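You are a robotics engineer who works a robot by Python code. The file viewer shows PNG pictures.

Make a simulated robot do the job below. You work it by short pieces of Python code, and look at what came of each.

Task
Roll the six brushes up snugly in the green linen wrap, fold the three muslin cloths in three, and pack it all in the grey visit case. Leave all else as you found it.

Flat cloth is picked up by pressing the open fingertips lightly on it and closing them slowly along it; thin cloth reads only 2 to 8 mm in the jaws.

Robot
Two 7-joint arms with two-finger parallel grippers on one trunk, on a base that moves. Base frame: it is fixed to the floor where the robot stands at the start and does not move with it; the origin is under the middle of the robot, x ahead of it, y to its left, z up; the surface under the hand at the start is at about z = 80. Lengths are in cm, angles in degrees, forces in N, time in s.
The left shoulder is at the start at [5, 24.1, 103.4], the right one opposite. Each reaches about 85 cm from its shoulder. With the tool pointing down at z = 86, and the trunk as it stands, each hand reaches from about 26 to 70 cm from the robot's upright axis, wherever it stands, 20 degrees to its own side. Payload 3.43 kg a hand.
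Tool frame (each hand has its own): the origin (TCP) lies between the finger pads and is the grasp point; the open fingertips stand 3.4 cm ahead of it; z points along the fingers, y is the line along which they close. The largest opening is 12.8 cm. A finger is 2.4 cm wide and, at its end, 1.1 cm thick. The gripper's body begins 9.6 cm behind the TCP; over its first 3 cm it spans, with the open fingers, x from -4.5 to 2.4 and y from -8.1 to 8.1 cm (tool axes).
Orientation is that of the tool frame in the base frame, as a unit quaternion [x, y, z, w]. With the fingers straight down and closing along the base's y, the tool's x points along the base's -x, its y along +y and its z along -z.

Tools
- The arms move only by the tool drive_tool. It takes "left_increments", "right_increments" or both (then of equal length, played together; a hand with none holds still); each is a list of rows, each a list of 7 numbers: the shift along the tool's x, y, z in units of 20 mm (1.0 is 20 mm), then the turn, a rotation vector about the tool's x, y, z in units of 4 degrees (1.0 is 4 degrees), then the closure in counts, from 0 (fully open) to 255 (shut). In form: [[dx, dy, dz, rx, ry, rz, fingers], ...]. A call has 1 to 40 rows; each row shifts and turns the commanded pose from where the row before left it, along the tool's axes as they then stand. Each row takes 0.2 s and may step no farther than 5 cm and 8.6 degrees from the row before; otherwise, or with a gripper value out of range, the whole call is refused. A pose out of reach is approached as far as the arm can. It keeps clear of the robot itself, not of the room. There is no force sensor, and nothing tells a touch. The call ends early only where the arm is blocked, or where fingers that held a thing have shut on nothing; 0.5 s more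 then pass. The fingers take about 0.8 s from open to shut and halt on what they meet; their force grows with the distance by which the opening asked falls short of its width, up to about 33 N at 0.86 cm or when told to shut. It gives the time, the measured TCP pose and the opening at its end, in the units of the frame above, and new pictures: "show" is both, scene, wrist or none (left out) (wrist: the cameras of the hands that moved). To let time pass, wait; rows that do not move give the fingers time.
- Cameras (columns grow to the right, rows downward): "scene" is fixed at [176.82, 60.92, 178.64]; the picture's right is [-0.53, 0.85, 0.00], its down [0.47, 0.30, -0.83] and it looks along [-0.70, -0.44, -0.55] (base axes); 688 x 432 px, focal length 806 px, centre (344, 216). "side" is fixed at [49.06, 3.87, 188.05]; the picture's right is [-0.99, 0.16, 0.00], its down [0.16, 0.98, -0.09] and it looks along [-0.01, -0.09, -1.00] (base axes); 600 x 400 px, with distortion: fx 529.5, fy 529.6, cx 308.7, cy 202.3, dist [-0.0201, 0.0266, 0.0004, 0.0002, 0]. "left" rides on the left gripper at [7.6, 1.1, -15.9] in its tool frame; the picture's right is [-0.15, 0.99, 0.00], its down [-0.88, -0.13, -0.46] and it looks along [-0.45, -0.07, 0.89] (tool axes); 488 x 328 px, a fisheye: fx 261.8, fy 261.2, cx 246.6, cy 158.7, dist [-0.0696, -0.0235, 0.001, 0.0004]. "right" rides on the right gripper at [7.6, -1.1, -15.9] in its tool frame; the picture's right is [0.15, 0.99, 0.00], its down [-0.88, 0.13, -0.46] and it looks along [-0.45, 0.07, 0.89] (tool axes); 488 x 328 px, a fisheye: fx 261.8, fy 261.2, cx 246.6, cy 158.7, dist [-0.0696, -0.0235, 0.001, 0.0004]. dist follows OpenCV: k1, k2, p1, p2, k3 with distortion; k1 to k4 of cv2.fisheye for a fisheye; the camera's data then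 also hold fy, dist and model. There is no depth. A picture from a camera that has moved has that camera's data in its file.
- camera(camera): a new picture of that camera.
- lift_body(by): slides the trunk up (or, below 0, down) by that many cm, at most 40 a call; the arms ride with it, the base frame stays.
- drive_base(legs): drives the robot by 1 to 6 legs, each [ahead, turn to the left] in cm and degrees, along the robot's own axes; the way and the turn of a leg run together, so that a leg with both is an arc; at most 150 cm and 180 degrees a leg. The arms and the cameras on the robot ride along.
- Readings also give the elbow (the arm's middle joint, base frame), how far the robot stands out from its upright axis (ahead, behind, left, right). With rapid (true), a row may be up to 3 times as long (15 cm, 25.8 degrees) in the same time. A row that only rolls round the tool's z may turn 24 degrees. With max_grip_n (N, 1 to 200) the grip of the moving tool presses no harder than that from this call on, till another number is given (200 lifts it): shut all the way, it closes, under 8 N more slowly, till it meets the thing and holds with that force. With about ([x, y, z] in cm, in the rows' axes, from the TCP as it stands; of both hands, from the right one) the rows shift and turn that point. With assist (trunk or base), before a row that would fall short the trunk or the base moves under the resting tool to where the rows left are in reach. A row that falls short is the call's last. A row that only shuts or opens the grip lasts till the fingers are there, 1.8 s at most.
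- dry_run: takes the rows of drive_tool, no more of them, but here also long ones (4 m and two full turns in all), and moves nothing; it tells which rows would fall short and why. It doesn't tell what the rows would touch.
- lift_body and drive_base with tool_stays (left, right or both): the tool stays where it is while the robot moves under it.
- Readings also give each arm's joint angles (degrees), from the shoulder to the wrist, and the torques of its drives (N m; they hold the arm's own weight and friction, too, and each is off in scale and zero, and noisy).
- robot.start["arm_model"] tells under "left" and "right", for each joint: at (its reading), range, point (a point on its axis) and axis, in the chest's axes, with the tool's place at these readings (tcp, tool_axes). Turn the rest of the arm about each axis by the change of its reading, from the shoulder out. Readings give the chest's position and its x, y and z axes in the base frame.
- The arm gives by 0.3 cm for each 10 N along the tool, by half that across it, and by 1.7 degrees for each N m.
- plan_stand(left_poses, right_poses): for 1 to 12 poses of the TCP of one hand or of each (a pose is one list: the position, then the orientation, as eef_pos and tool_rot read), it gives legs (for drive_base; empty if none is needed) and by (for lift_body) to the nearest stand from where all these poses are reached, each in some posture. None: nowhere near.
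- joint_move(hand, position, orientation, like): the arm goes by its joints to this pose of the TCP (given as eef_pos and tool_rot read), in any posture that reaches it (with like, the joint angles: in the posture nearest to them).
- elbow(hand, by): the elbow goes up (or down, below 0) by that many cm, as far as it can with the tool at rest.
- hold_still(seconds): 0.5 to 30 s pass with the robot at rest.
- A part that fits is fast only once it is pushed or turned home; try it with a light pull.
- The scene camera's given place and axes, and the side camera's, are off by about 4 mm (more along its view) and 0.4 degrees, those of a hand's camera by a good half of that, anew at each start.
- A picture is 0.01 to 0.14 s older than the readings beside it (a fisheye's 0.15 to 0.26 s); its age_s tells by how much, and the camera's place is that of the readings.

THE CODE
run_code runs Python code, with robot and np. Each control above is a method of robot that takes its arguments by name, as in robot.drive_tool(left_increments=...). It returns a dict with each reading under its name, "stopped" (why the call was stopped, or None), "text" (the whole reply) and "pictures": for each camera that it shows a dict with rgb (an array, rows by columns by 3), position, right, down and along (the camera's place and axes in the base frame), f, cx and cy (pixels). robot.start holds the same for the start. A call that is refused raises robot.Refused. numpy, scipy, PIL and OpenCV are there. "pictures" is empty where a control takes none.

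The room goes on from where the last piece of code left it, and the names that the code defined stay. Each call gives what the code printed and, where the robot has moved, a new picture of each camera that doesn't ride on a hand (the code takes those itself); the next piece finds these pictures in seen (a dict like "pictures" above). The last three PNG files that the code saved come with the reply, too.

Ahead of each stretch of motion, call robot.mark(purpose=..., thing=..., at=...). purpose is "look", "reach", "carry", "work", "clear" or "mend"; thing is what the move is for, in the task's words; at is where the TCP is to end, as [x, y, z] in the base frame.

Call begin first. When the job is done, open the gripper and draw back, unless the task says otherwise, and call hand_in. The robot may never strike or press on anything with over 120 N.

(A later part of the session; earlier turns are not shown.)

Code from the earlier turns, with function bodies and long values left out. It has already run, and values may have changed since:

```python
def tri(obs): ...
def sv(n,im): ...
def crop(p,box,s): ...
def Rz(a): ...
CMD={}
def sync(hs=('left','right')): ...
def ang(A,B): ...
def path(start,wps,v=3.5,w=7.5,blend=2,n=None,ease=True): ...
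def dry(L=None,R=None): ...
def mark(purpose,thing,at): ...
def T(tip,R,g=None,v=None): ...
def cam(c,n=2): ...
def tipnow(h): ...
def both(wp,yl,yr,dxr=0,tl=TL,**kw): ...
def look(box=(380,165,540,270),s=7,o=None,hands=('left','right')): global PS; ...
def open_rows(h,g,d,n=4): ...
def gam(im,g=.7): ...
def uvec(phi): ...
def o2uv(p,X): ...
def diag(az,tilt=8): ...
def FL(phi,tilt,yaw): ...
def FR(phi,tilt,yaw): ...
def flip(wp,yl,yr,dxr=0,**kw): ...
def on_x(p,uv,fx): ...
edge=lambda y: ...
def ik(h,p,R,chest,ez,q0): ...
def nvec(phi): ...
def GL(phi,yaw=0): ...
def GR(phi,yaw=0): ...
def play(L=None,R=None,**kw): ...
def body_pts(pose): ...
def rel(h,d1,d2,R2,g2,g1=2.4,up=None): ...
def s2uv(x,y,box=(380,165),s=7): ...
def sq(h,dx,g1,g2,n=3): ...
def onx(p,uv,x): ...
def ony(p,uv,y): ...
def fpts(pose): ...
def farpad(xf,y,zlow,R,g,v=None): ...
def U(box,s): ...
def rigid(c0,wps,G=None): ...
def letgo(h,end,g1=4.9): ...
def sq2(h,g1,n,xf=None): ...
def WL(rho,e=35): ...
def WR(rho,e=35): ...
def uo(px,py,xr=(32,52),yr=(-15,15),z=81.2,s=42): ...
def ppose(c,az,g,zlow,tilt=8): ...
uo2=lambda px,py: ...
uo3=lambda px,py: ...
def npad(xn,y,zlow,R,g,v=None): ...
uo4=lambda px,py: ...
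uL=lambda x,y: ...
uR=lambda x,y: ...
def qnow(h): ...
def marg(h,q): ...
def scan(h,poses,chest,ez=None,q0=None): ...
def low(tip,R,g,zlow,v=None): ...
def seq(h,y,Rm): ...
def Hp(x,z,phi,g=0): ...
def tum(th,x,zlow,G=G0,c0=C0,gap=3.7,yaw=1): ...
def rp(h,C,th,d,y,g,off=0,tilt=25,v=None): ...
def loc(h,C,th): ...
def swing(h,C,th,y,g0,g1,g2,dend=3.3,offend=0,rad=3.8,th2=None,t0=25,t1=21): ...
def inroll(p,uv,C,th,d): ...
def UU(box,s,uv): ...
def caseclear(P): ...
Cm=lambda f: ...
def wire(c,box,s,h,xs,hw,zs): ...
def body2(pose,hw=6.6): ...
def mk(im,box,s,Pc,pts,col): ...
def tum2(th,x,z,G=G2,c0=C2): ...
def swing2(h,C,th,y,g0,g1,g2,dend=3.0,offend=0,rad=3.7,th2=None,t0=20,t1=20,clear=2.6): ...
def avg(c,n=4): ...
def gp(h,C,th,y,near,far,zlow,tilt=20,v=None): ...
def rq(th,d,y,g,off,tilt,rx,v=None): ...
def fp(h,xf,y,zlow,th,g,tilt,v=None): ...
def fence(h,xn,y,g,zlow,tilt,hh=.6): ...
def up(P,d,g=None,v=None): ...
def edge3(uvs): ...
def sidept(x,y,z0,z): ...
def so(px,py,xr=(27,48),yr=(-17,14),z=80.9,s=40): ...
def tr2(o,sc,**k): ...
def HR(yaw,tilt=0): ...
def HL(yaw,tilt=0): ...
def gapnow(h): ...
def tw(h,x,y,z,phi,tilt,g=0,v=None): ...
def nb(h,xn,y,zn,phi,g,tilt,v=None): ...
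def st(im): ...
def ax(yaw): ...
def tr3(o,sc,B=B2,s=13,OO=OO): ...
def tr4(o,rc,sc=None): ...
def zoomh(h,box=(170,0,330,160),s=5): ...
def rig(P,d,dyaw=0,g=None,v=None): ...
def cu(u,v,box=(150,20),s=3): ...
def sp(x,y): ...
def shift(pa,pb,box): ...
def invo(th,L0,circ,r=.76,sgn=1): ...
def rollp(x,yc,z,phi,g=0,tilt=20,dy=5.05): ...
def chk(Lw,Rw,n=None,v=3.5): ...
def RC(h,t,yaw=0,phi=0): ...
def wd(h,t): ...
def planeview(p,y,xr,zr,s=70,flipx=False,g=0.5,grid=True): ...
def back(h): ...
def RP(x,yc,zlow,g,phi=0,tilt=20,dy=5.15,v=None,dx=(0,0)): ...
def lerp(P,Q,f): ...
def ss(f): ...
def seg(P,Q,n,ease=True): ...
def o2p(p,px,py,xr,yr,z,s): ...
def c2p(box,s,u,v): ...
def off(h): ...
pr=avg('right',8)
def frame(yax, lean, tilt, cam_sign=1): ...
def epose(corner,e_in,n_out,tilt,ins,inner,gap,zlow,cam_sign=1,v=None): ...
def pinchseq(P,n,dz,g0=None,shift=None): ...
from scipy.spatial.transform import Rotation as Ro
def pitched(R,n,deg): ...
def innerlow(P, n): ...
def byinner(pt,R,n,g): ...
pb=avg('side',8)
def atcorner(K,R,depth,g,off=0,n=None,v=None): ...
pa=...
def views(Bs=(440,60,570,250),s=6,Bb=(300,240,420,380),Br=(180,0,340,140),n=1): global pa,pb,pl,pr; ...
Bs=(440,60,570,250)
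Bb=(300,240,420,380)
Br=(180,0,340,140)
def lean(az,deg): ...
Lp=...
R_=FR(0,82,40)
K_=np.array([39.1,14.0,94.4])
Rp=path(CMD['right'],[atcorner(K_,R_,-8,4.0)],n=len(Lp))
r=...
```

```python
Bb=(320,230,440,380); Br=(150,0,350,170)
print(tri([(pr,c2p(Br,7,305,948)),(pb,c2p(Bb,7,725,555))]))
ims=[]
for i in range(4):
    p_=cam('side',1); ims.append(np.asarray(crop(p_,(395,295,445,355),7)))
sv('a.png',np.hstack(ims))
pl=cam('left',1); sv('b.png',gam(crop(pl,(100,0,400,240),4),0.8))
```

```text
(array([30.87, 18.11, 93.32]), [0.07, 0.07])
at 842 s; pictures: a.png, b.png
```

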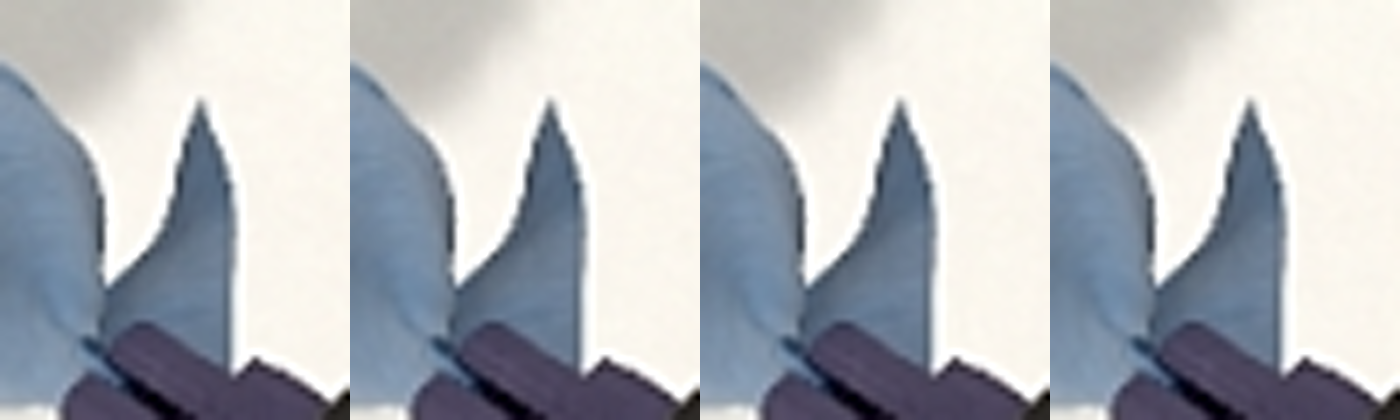

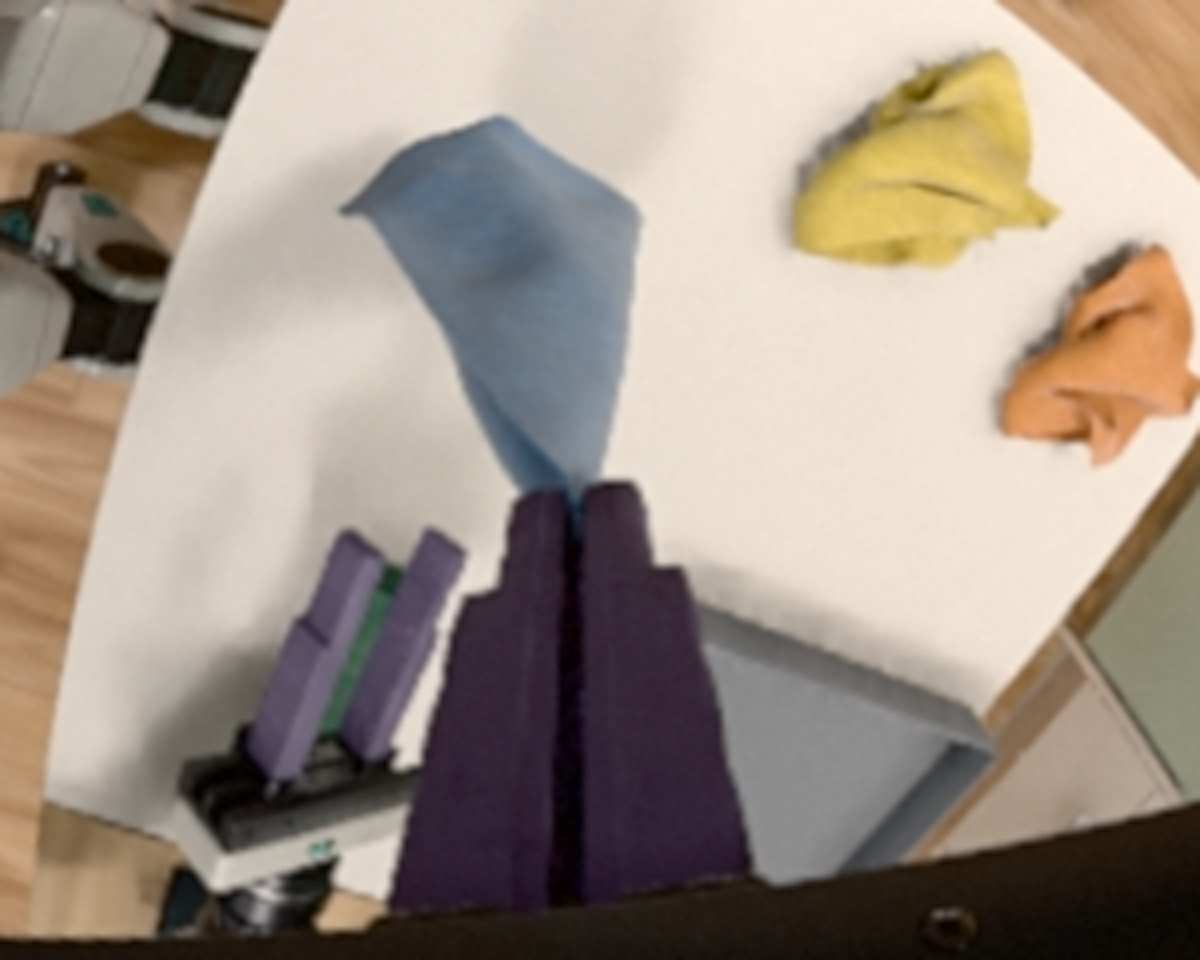

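```python
K=tri([(pr,c2p(Br,7,305,948)),(pb,c2p(Bb,7,725,555)),(pl,c2p((100,0),4,340,210))]); print(K); K=K[0]
R_=Rz(8)@FR(0,88,0)
Kc=K+np.array([0.2,0,0.8])
Rw=[atcorner(Kc,R_,-3.5,3.2),atcorner(Kc,R_,2.2,3.2,v=2.0)]
Rp=path(CMD['right'],Rw,v=3.0)
r=dry(None,Rp); print(r['text'][:200])
if 'every row' in r['text']:
    mark('reach','blue muslin cloth (second corner)',Rp[-1][0])
    r=play(None,Rp)
    views(Bs=(440,60,590,250),Bb=(340,230,460,380),Br=(150,0,350,170))
```

```text
(array([30.97, 18.13, 93.33]), [0.17, 0.03, 0.19])
11 rows; every row is in reach
every row is in reach
L pos [ 37.25  20.25 120.2 ] err [-0.14 -0.1  -0.13] rot err 0.5 gap 0.19 q [135.1, 43.2, -80.6, 92.5, -56.6, 114.5, -172.9] elb [21.7, 43.9, 125.1]
R pos [31.31 16.92 94.2 ] err [-0.02 -0.02  0.03] rot err 0.2 gap 3.3 q [59.2, 26.3, -82.2, 113.4, -53.2, 15.6, -64.1] elb [29.8, -36.1, 93.4]
t 844.5 stopped None chest [0.0, -0.0, 107.88]
wall 5 s, rows 11
at 845 s; pictures: scene, side, a.png, b.png, c.png
```

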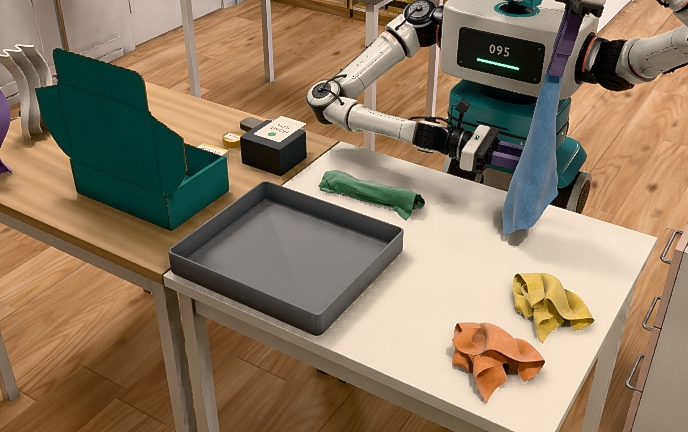

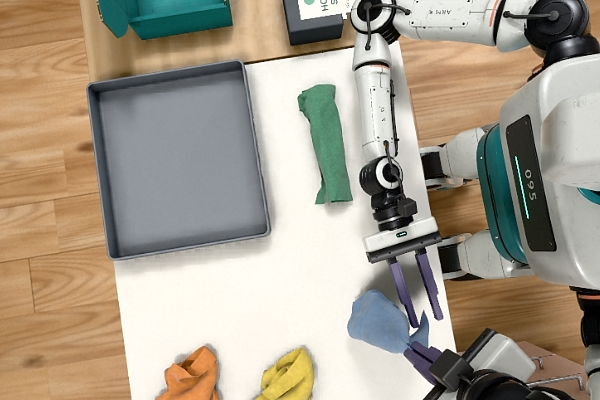

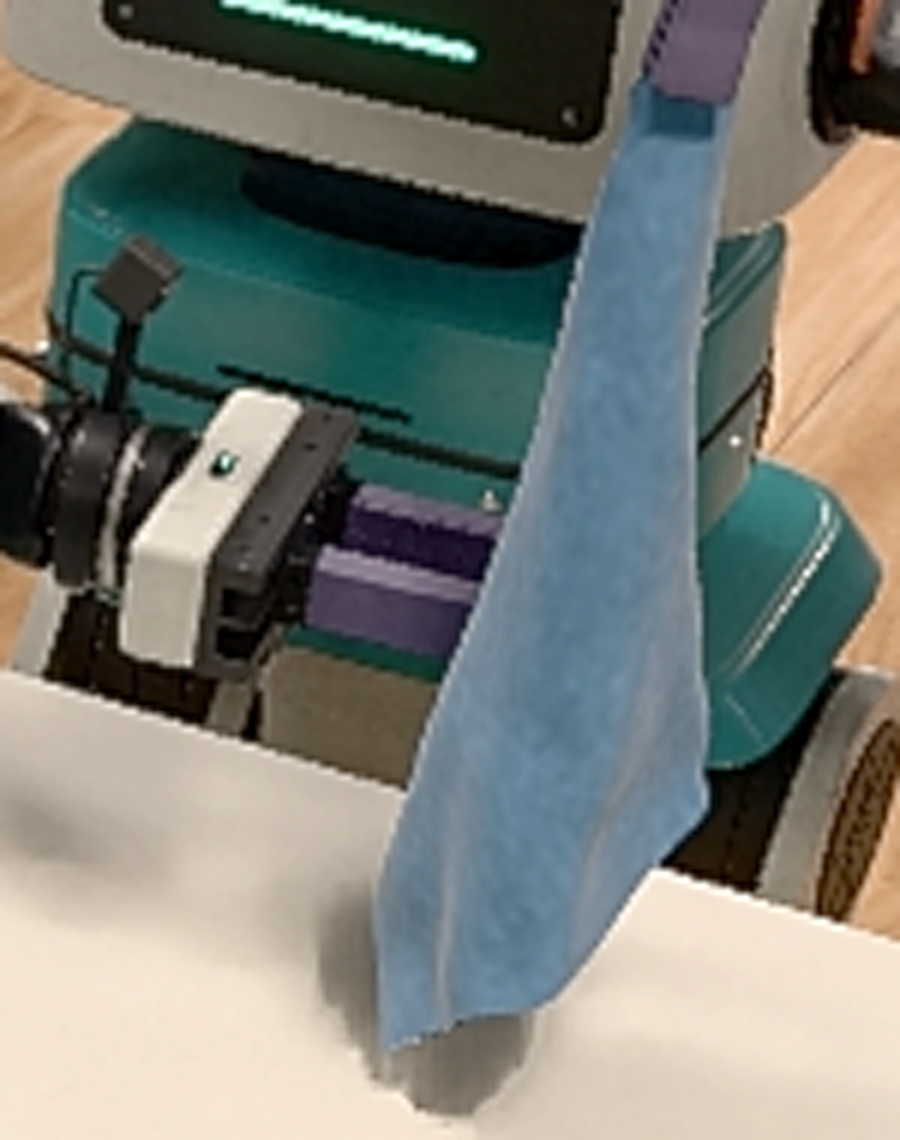

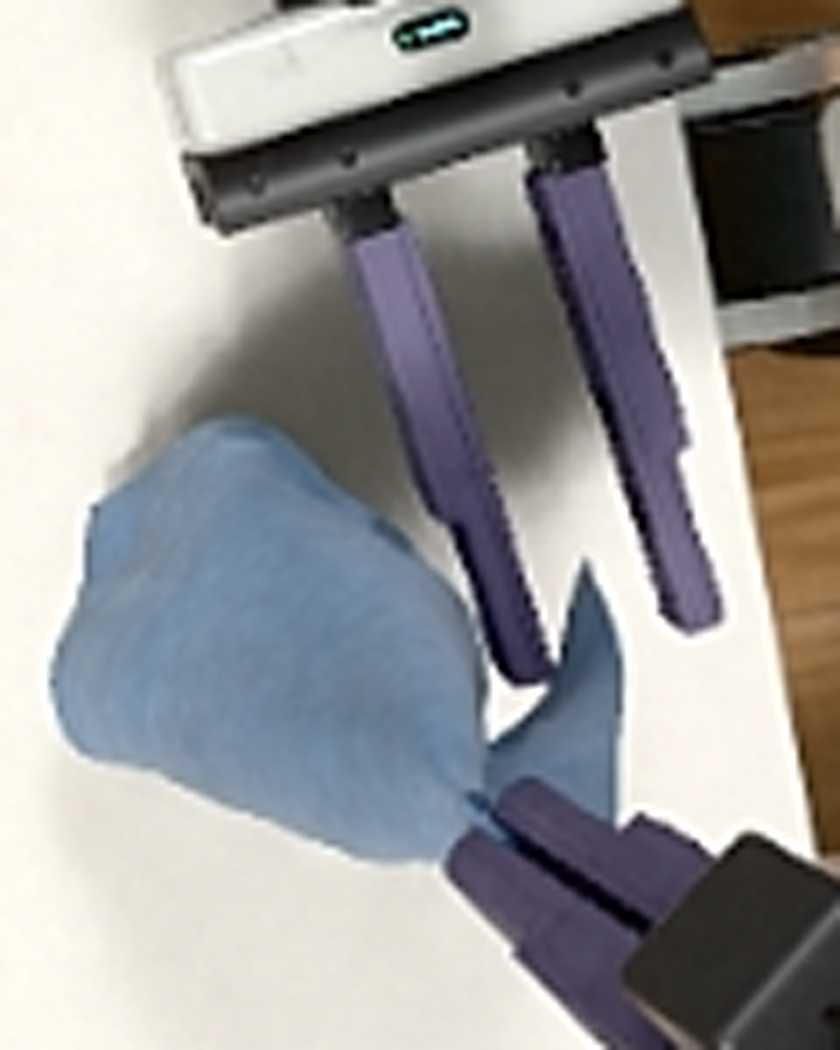

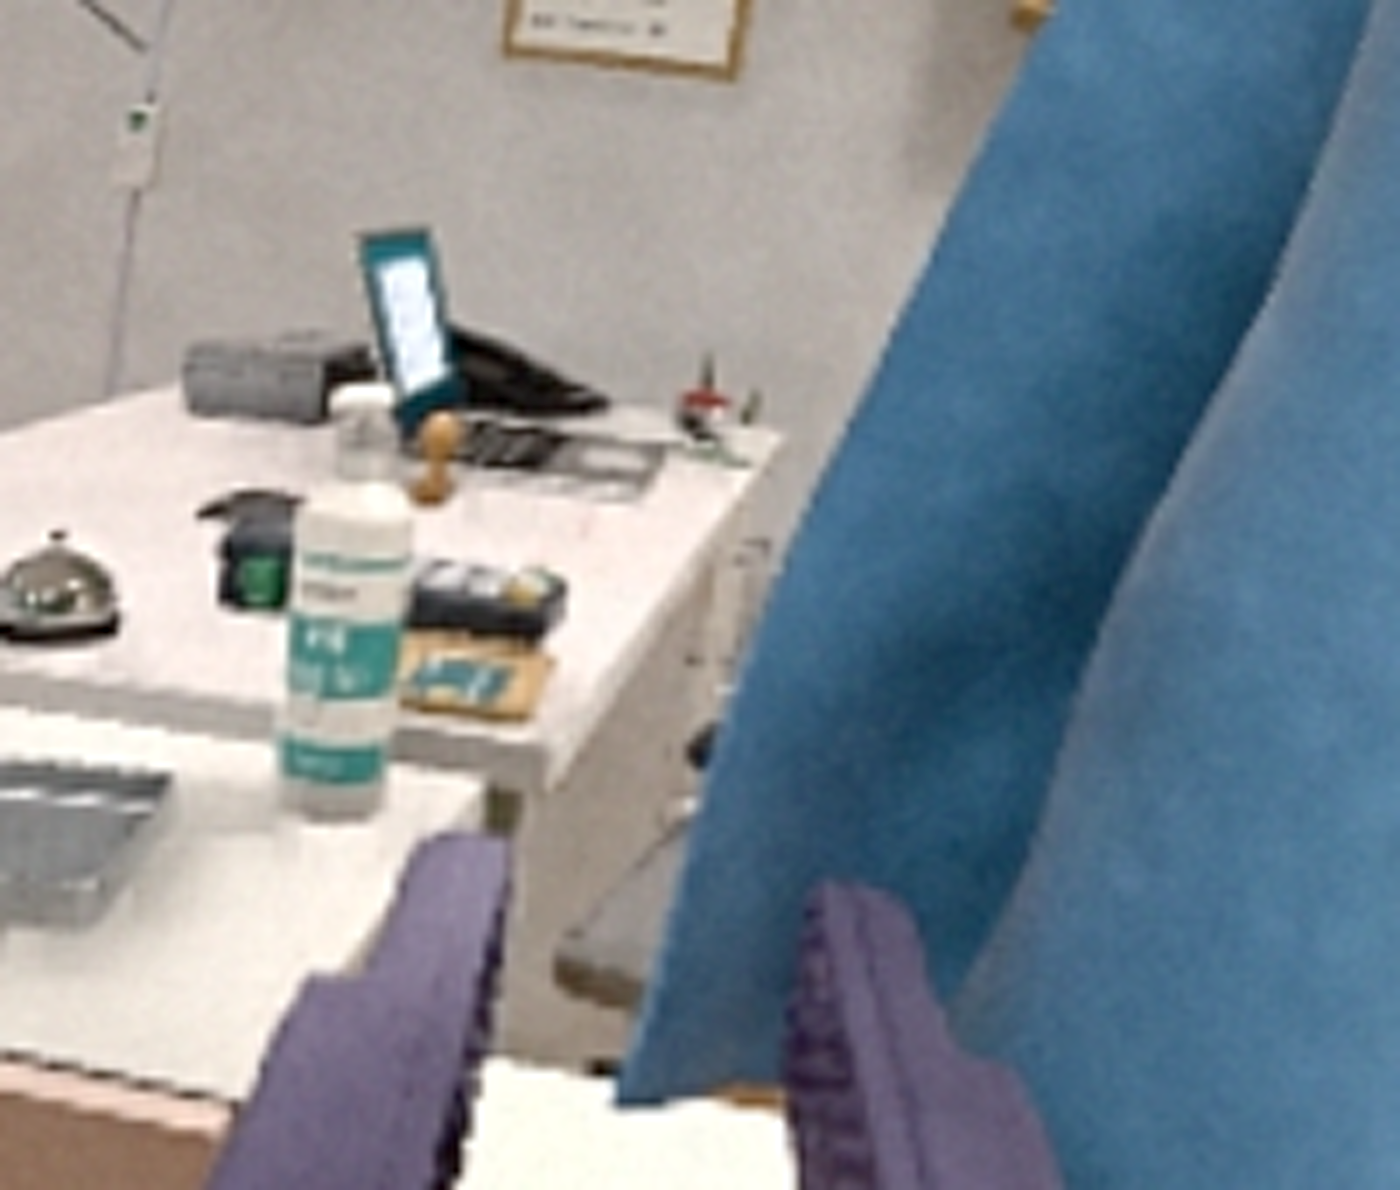

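```python
P=CMD['right']
Rp=[(P[0],P[1],1.3),(P[0],P[1],0),(P[0],P[1],0)]
mark('work','blue muslin cloth (pinch second corner)',P[0])
r=play(None,Rp,max_grip_n=200)
print(r['right_finger_gap'])
def interpR(A,B,f): return A@Ro.from_rotvec(Ro.from_matrix(A.T@B).as_rotvec()*f).as_matrix()
def tipof(P): return P[0]+3.4*P[1][:,2]
def TP(tip,R,g): return (np.array(tip,float)-3.4*R[:,2],R,g)
def spread(cen,sep,RLf,RRf,n,zbump=1.5):
    L0,R0=CMD['left'],CMD['right']; a,b=tipof(L0),tipof(R0)
    c0=(a+b)/2; d0=a-b; s0=np.linalg.norm(d0); d0/=s0; d1=np.array([0,1.,0])
    ax=np.cross(d0,d1); an=np.arcsin(min(1,np.linalg.norm(ax))); an=an if d0@d1>=0 else np.pi-an; ax/=np.linalg.norm(ax)
    Lp=[];Rp=[]
    for i in range(1,n+1):
        u=i/n; f=0.5*ss(u)+0.5*u
        c=c0+(np.array(cen)-c0)*f+np.array([0,0,zbump*np.sin(np.pi*f)])
        d=Ro.from_rotvec(ax*an*f).as_matrix()@d0
        s=s0+(sep-s0)*f-2.0*np.sin(np.pi*f)**0.5
        Lp.append(TP(c+d*s/2,interpR(L0[1],RLf,f),0)); Rp.append(TP(c-d*s/2,interpR(R0[1],RRf,f),0))
    return Lp,Rp
Lp,Rp=spread((43,15,110),23.2,FL(0,38,0),FR(0,15,0),23,3.0)
print([round(ang(a[1],b[1]),1) for a,b in zip(Lp[:-1],Lp[1:])])
print(np.round([p[1][:,0] for p in Lp[::4]],2))
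r=dry(Lp,Rp); print(r['text'][:300])
```

```text
L pos [ 37.25  20.25 120.2 ] err [-0.14 -0.1  -0.13] rot err 0.5 gap 0.19 q [135.1, 43.2, -80.6, 92.5, -56.6, 114.5, -172.9] elb [21.7, 43.9, 125.1]
R pos [31.34 16.9  94.21] err [ 0.01 -0.04  0.04] rot err 0.1 gap 0.19 q [59.2, 26.3, -82.2, 113.4, -53.2, 15.6, -64.1] elb [29.8, -36.1, 93.4]
t 846.4 stopped None chest [0.0, -0.0, 107.88]
wall 4 s, rows 3
0.19
[np.float64(4.4), np.float64(5.1), np.float64(5.8), np.float64(6.3), np.float64(6.8), np.float64(7.2), np.float64(7.6), np.float64(7.8), np.float64(8.0), np.float64(8.1), np.float64(8.1), np.float64(8.1), np.float64(8.0), np.float64(7.8), np.float64(7.6), np.float64(7.2), np.float64(6.8), np.float64(6.3), np.float64(5.8), np.float64(5.1), np.float64(4.4), np.float64(3.7)]
[[-0.61  0.77 -0.18]
 [-0.85  0.51 -0.11]
 [-1.    0.07  0.05]
 [-0.87 -0.4   0.28]
 [-0.51 -0.71  0.48]
 [-0.14 -0.79  0.59]]
23 rows; every row is in reach
every row is in reach
at 847 s; pictures: scene, side
```

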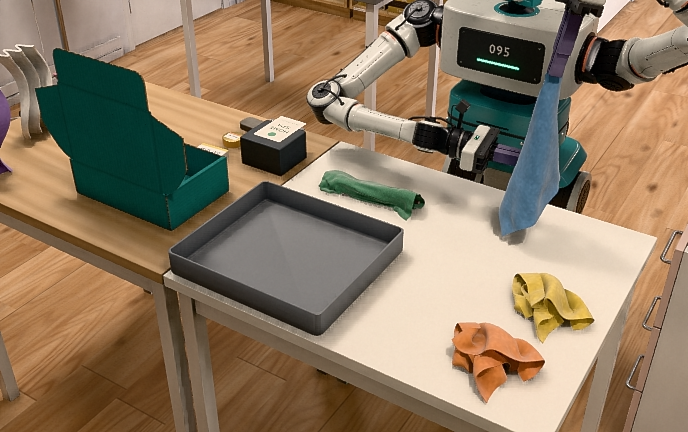

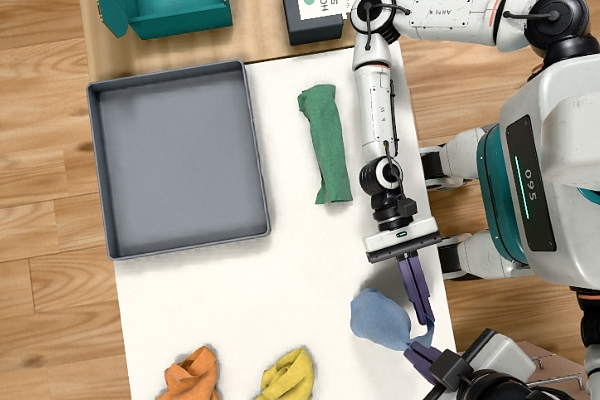

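```python
mark('carry','blue muslin cloth (spread between the hands)',Rp[-1][0])
ST=robot.elbow(hand='right',by=10); print(ST['right_elbow'],ST['right_eef_pos'])
sync()
CMD['left']=(CMD['left'][0],CMD['left'][1],0); CMD['right']=(CMD['right'][0],CMD['right'][1],0)
Lp,Rp=spread((43,15,110),23.2,FL(0,38,0),FR(0,15,0),23,3.0)
r=dry(Lp,Rp)
if 'every row' in r['text']:
    r=play(Lp,Rp)
    views(Bs=(420,60,620,270),s=5,Bb=(300,180,440,400),Br=(100,0,400,240))
    sv('c.png',np.vstack([np.asarray(crop(pl,(100,0,400,200),3)),np.asarray(crop(pr,(100,0,400,200),3))]))
```

```text
[33.6, -35.4, 103.2] [31.27, 16.93, 94.25]
23 rows; every row is in reach
L pos [ 43.17  28.84 112.81] err [0.17 0.15 0.13] rot err 0.5 gap 0.19 q [144.1, 59.7, -123.3, 81.3, -31.3, 94.8, -65.2] elb [15.9, 50.1, 121.0]
R pos [ 42.96   2.48 113.29] err [-0.04 -0.04  0.01] rot err 0.2 gap 0.19 q [153.4, 1.1, -135.0, 72.8, -8.0, 78.4, -49.3] elb [20.1, -23.3, 135.0]
t 853.9 stopped None chest [0.01, 0.01, 107.86]
wall 16 s, rows 23
at 854 s; pictures: scene, side, a.png, b.png, c.png
```

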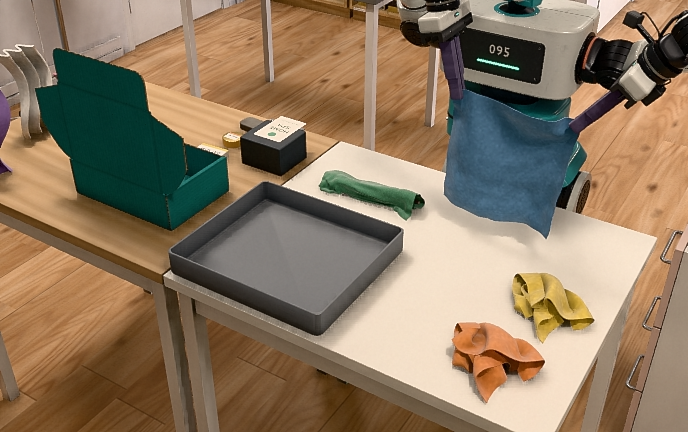

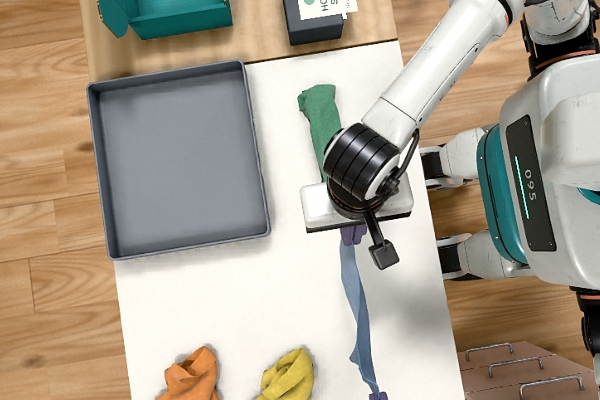

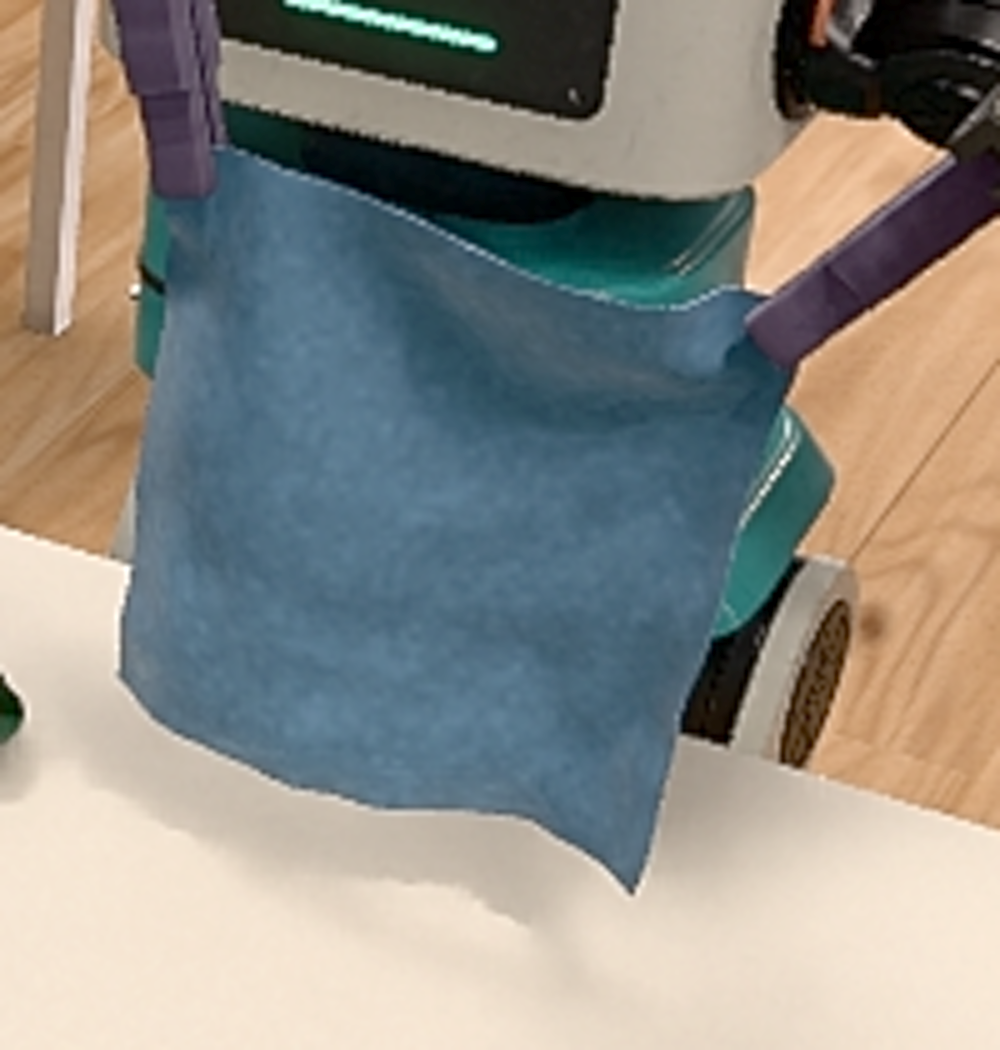

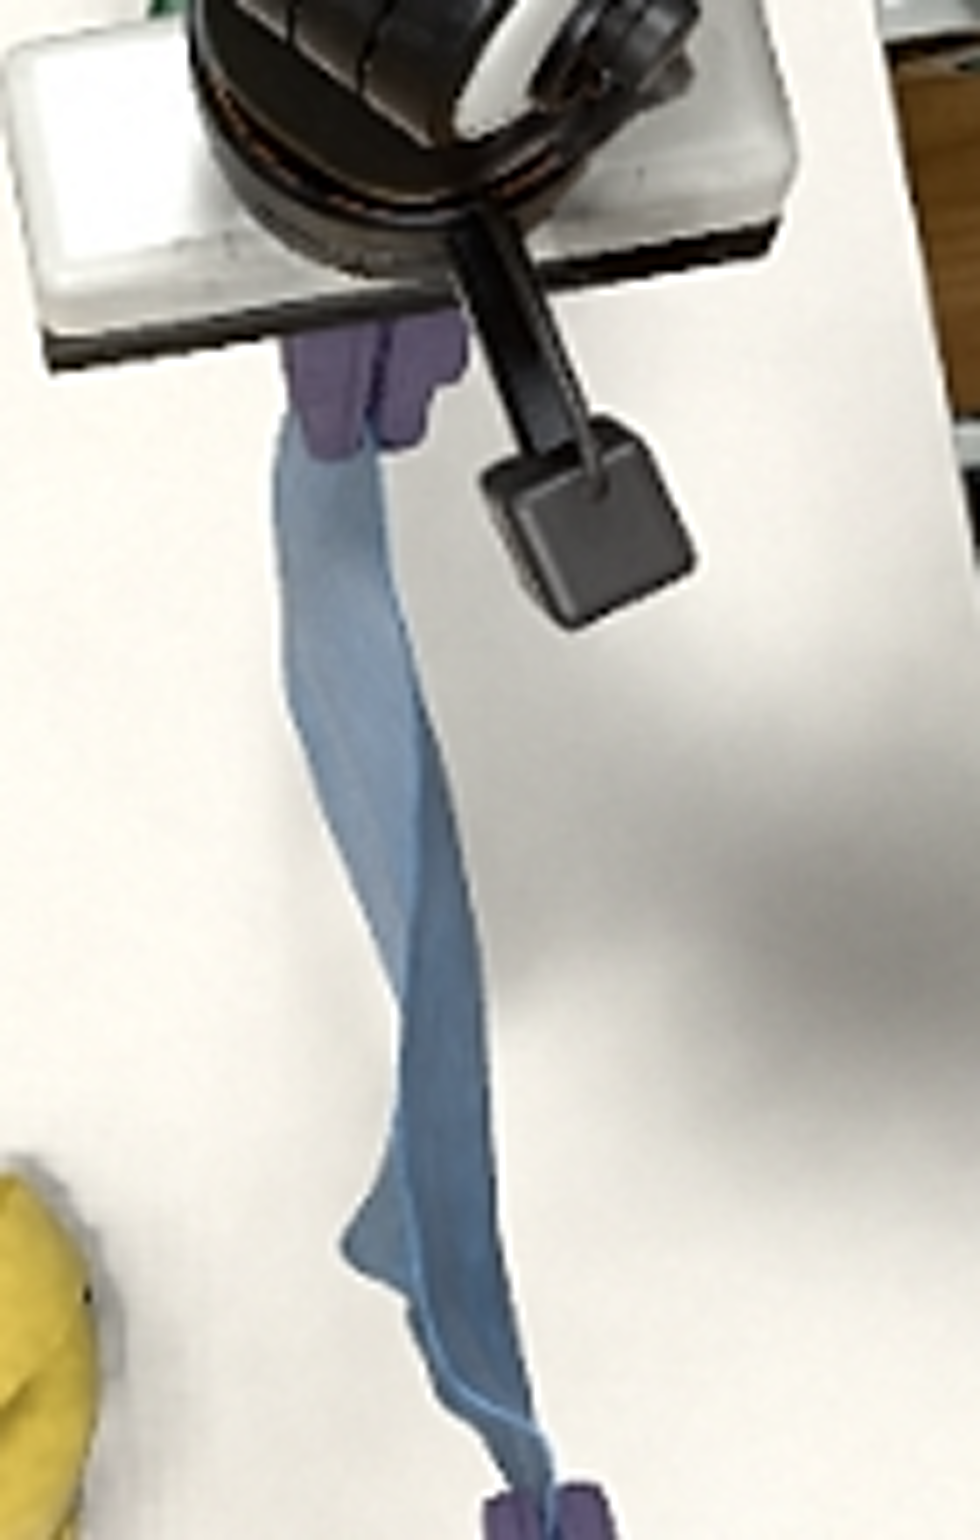

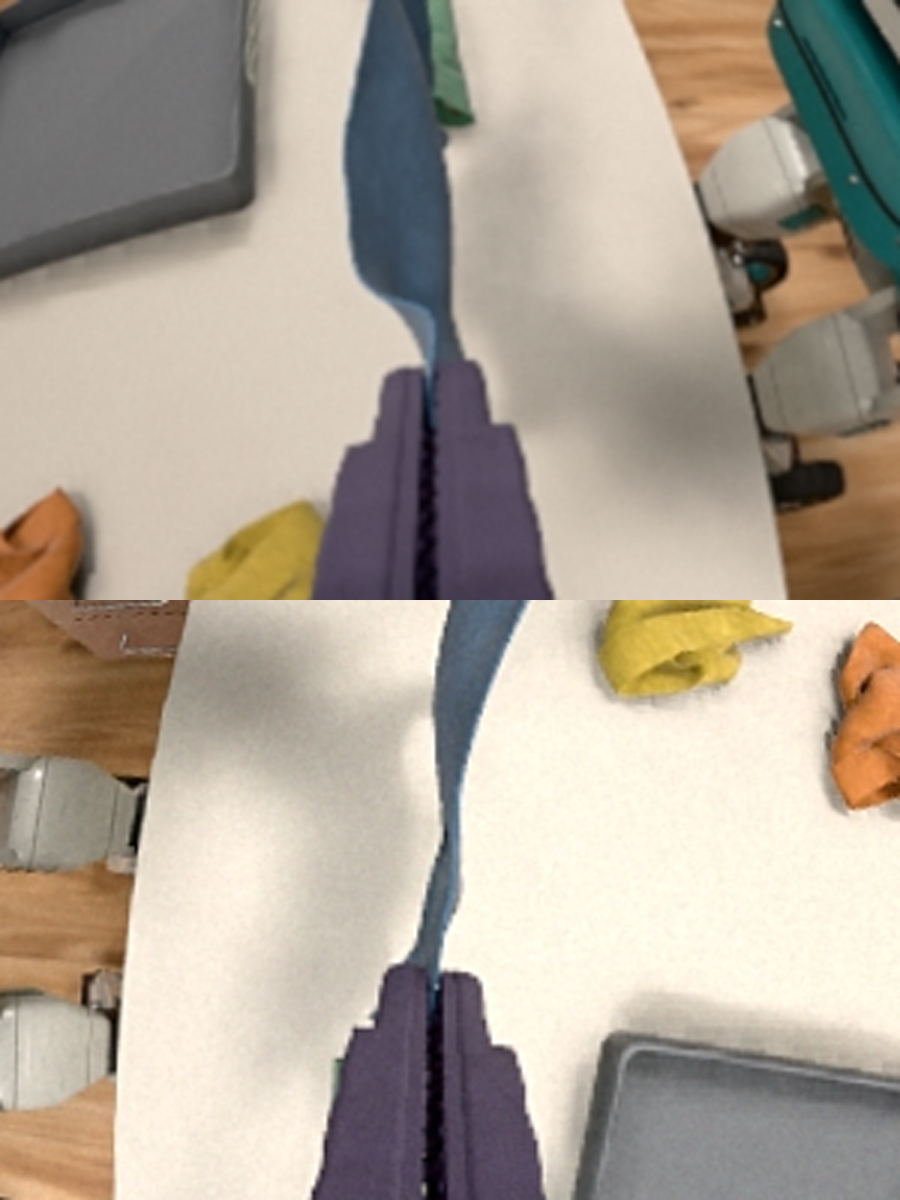

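```python
pa=cam('scene',2); Bs=(420,60,620,270)
sv('a.png',crop(pa,Bs,5))
for nm,uv in dict(BR=(122,675),BL=(633,895),Bmid=(380,810),TR=(222,148),TL=(745,290)).items():
    print(nm,[np.round(onx(pa,c2p(Bs,5,*uv),x),1) for x in (42,43,44.5)])
print(tri([(pa,c2p(Bs,5,633,895)),(pb,c2p((300,180),7,342,1248))]))
print(tipnow('left'),tipnow('right'))
```

```text
BR [array([42. ,  1.8, 86.5]), array([43. ,  2.2, 87.2]), array([44.5,  2.9, 88.2])]
BL [array([42. , 25.1, 83.8]), array([43. , 25.3, 84.5]), array([44.5, 25.7, 85.5])]
Bmid [array([42. , 14. , 83.9]), array([43. , 14.3, 84.6]), array([44.5, 14.8, 85.7])]
TR [array([ 42. ,   4.1, 111.7]), array([ 43. ,   4.5, 112.2]), array([ 44.5,   5.2, 112.9])]
TL [array([ 42. ,  25.3, 111.2]), array([ 43. ,  25.6, 111.7]), array([ 44.5,  26. , 112.5])]
(array([45.3 , 25.92, 86.06]), [0.01, 0.01])
[ 43.   26.6 110. ] [ 43.    3.4 110. ]
at 855 s; pictures: a.png
```

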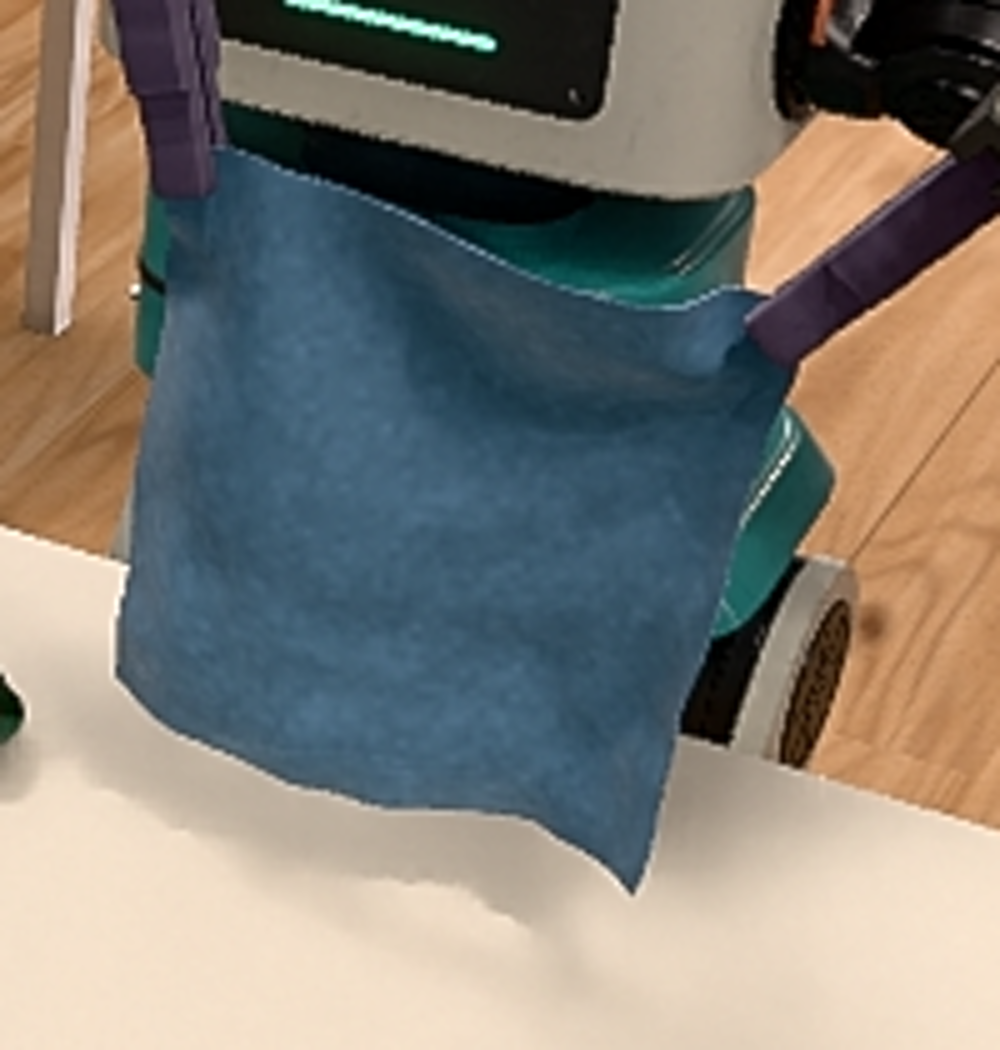

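```python
def HH(x,z,phi=0,yc=15,sep=23.6,tl=38,tr=15,g=0,v=None,dxl=0,dxr=0):
    return (T((x+dxl,yc+sep/2,z),FL(phi,tl,0),g,v), T((x+dxr,yc-sep/2,z),FR(phi,tr,0),g,v))
W=[HH(45.8,106.3),HH(42.8,102.7),HH(36.5,96.5),HH(30.5,90.0)]
Lp=path(CMD['left'],[w[0] for w in W],v=2.0); Rp=path(CMD['right'],[w[1] for w in W],n=len(Lp))
r=dry(Lp,Rp); print(r['text'][:300])
OM=dict(xr=(22,54),yr=(-2,32),z=80.3,s=30,grid=1)
BM=(420,140,620,290)
if 'every row' in r['text']:
    mark('work','blue muslin cloth (lay flat)',Rp[-1][0])
    r=play(Lp,Rp)
    look(BM,6,OM,['left','right'])
```

```text
16 rows; every row is in reach
every row is in reach
L pos [30.67 29.11 92.75] err [0.17 0.22 0.07] rot err 0.3 gap 0.19 q [134.4, 98.6, -123.3, 123.5, -55.7, 84.2, -61.3] elb [3.6, 55.0, 105.0]
R pos [30.52  2.35 93.21] err [ 0.02  0.03 -0.07] rot err 0.3 gap 0.19 q [149.5, 7.1, -128.2, 121.0, -29.5, 36.1, -23.8] elb [21.8, -26.4, 133.9]
t 858.3 stopped None chest [0.01, -0.0, 107.85]
wall 11 s, rows 16
at 859 s; pictures: scene, side, a.png, b.png, c.png
```

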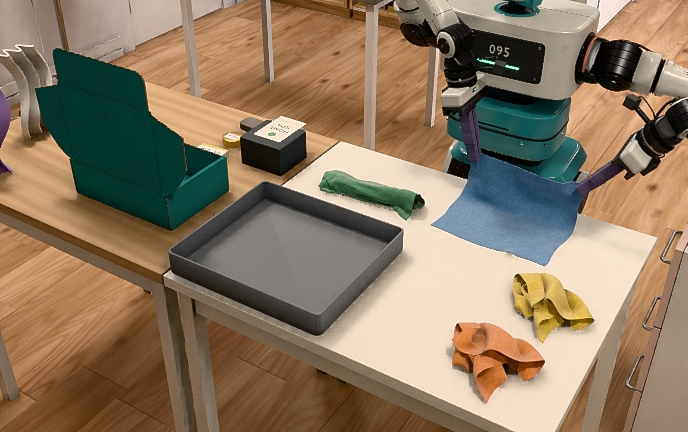

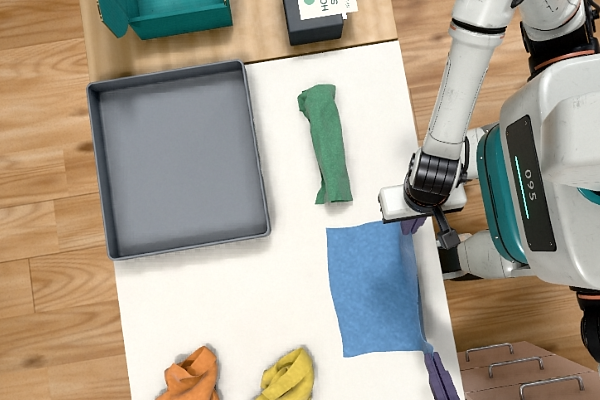

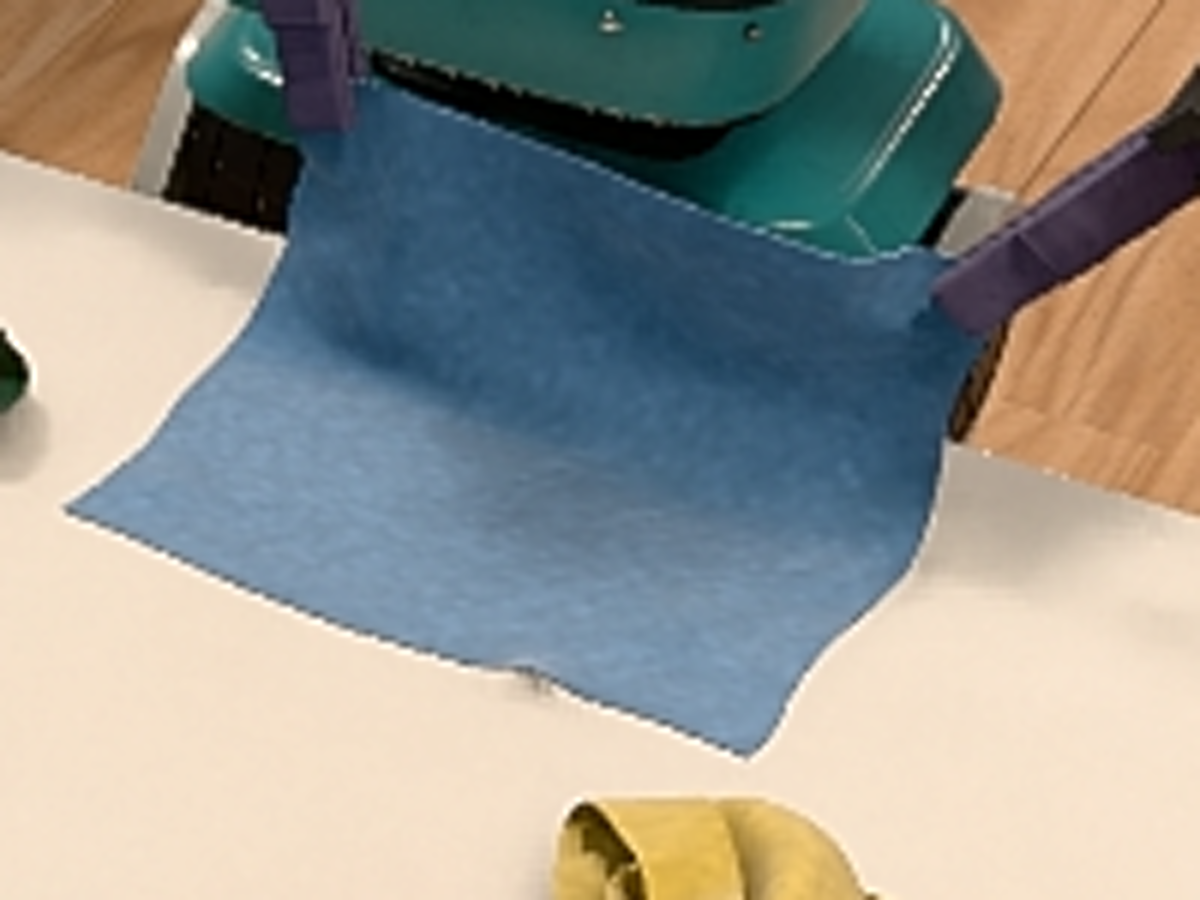

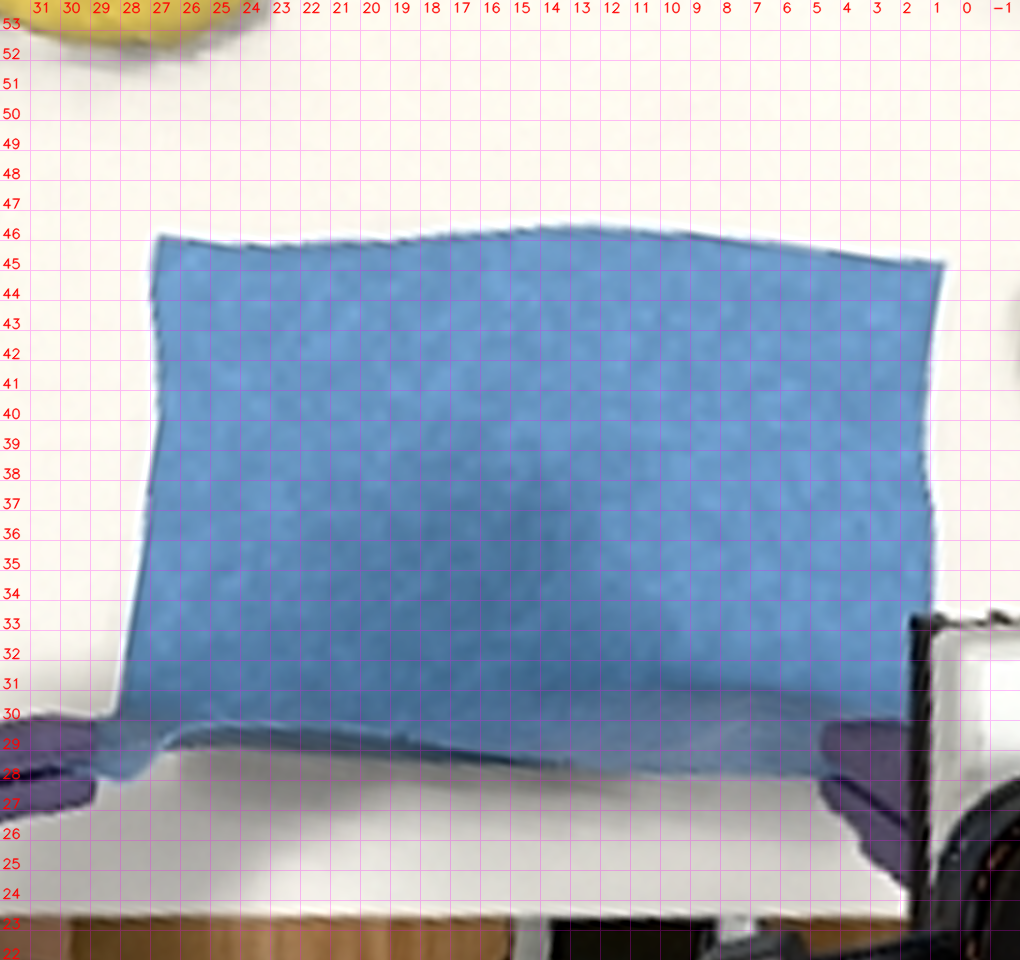

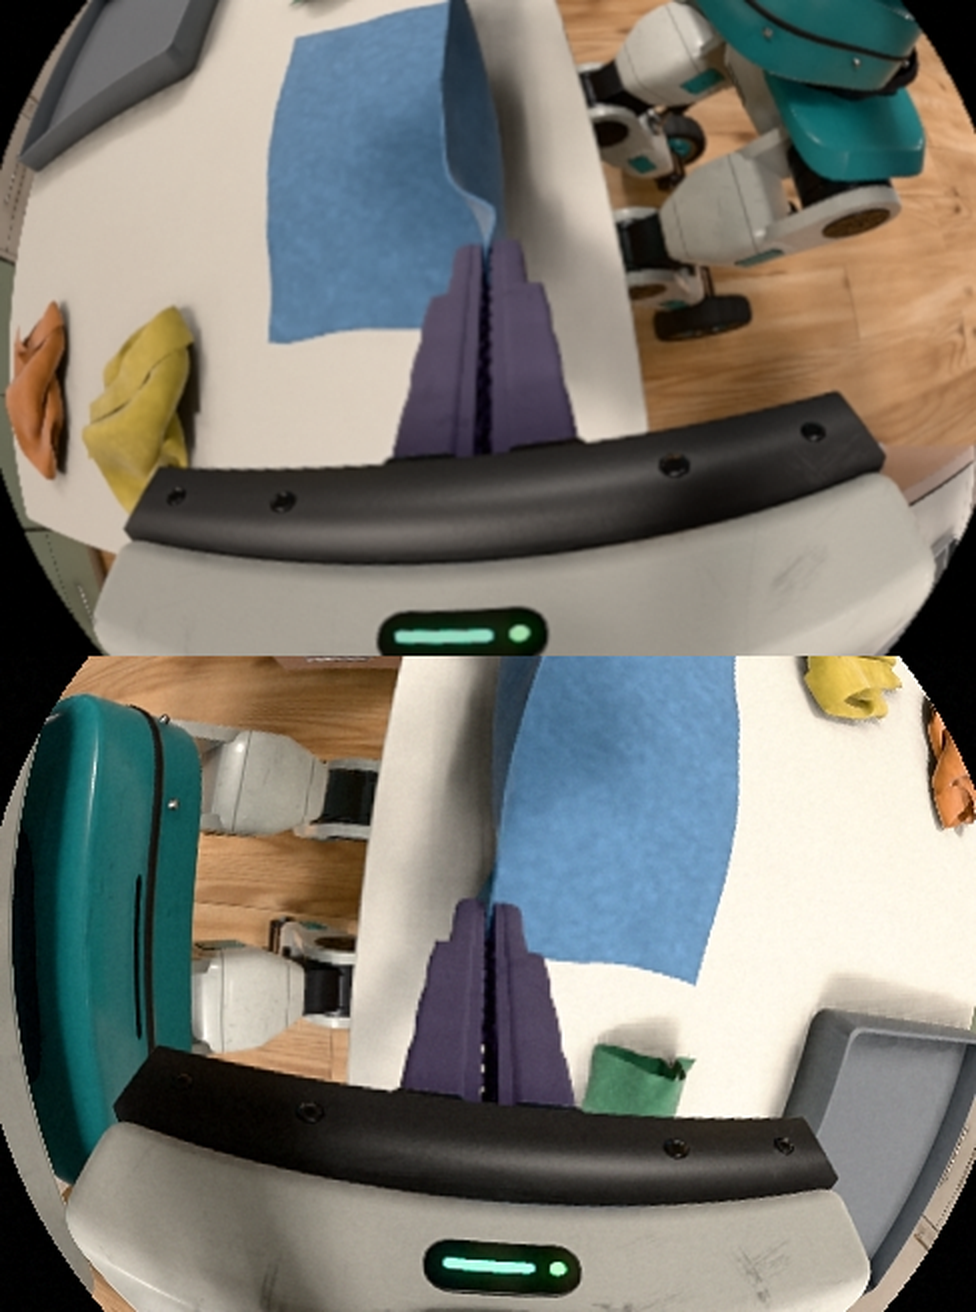

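```python
W=[HH(30.2,87.0,12,yc=14.4,sep=23.8,tl=34),HH(31.0,84.2,32,yc=14.0,sep=23.8,tl=30,dxr=-0.3),HH(33.0,82.6,45,yc=13.9,sep=23.8,tl=28,dxl=0.2,dxr=-0.5)]
Lp=path(CMD['left'],[w[0] for w in W],v=1.5,w=6); Rp=path(CMD['right'],[w[1] for w in W],n=len(Lp))
r=dry(Lp,Rp); print(r['text'][:300]); print(fpts(Lp[-1])[:,2].min(),fpts(Rp[-1])[:,2].min(), caseclear(Rp))
if 'every row' in r['text']:
    mark('work','blue muslin cloth (first fold)',Rp[-1][0])
    r=play(Lp,Rp)
    look(BM,6,OM,['left','right'])
```

```text
10 rows; every row is in reach
every row is in reach
81.42382270995067 81.60256729842415 8.75
L pos [35.5  27.62 84.79] err [0.18 0.22 0.07] rot err 0.2 gap 0.19 q [102.9, 54.3, -125.1, 83.4, -35.5, 95.6, -60.9] elb [24.2, 48.4, 111.1]
R pos [34.81  1.15 84.81] err [-0.01  0.03 -0.11] rot err 0.2 gap 0.19 q [105.1, 7.6, -127.1, 77.3, -17.6, 77.9, -43.2] elb [35.2, -26.7, 114.7]
t 860.8 stopped None chest [0.02, -0.0, 107.84]
wall 8 s, rows 10
at 861 s; pictures: scene, side, a.png, b.png, c.png
```

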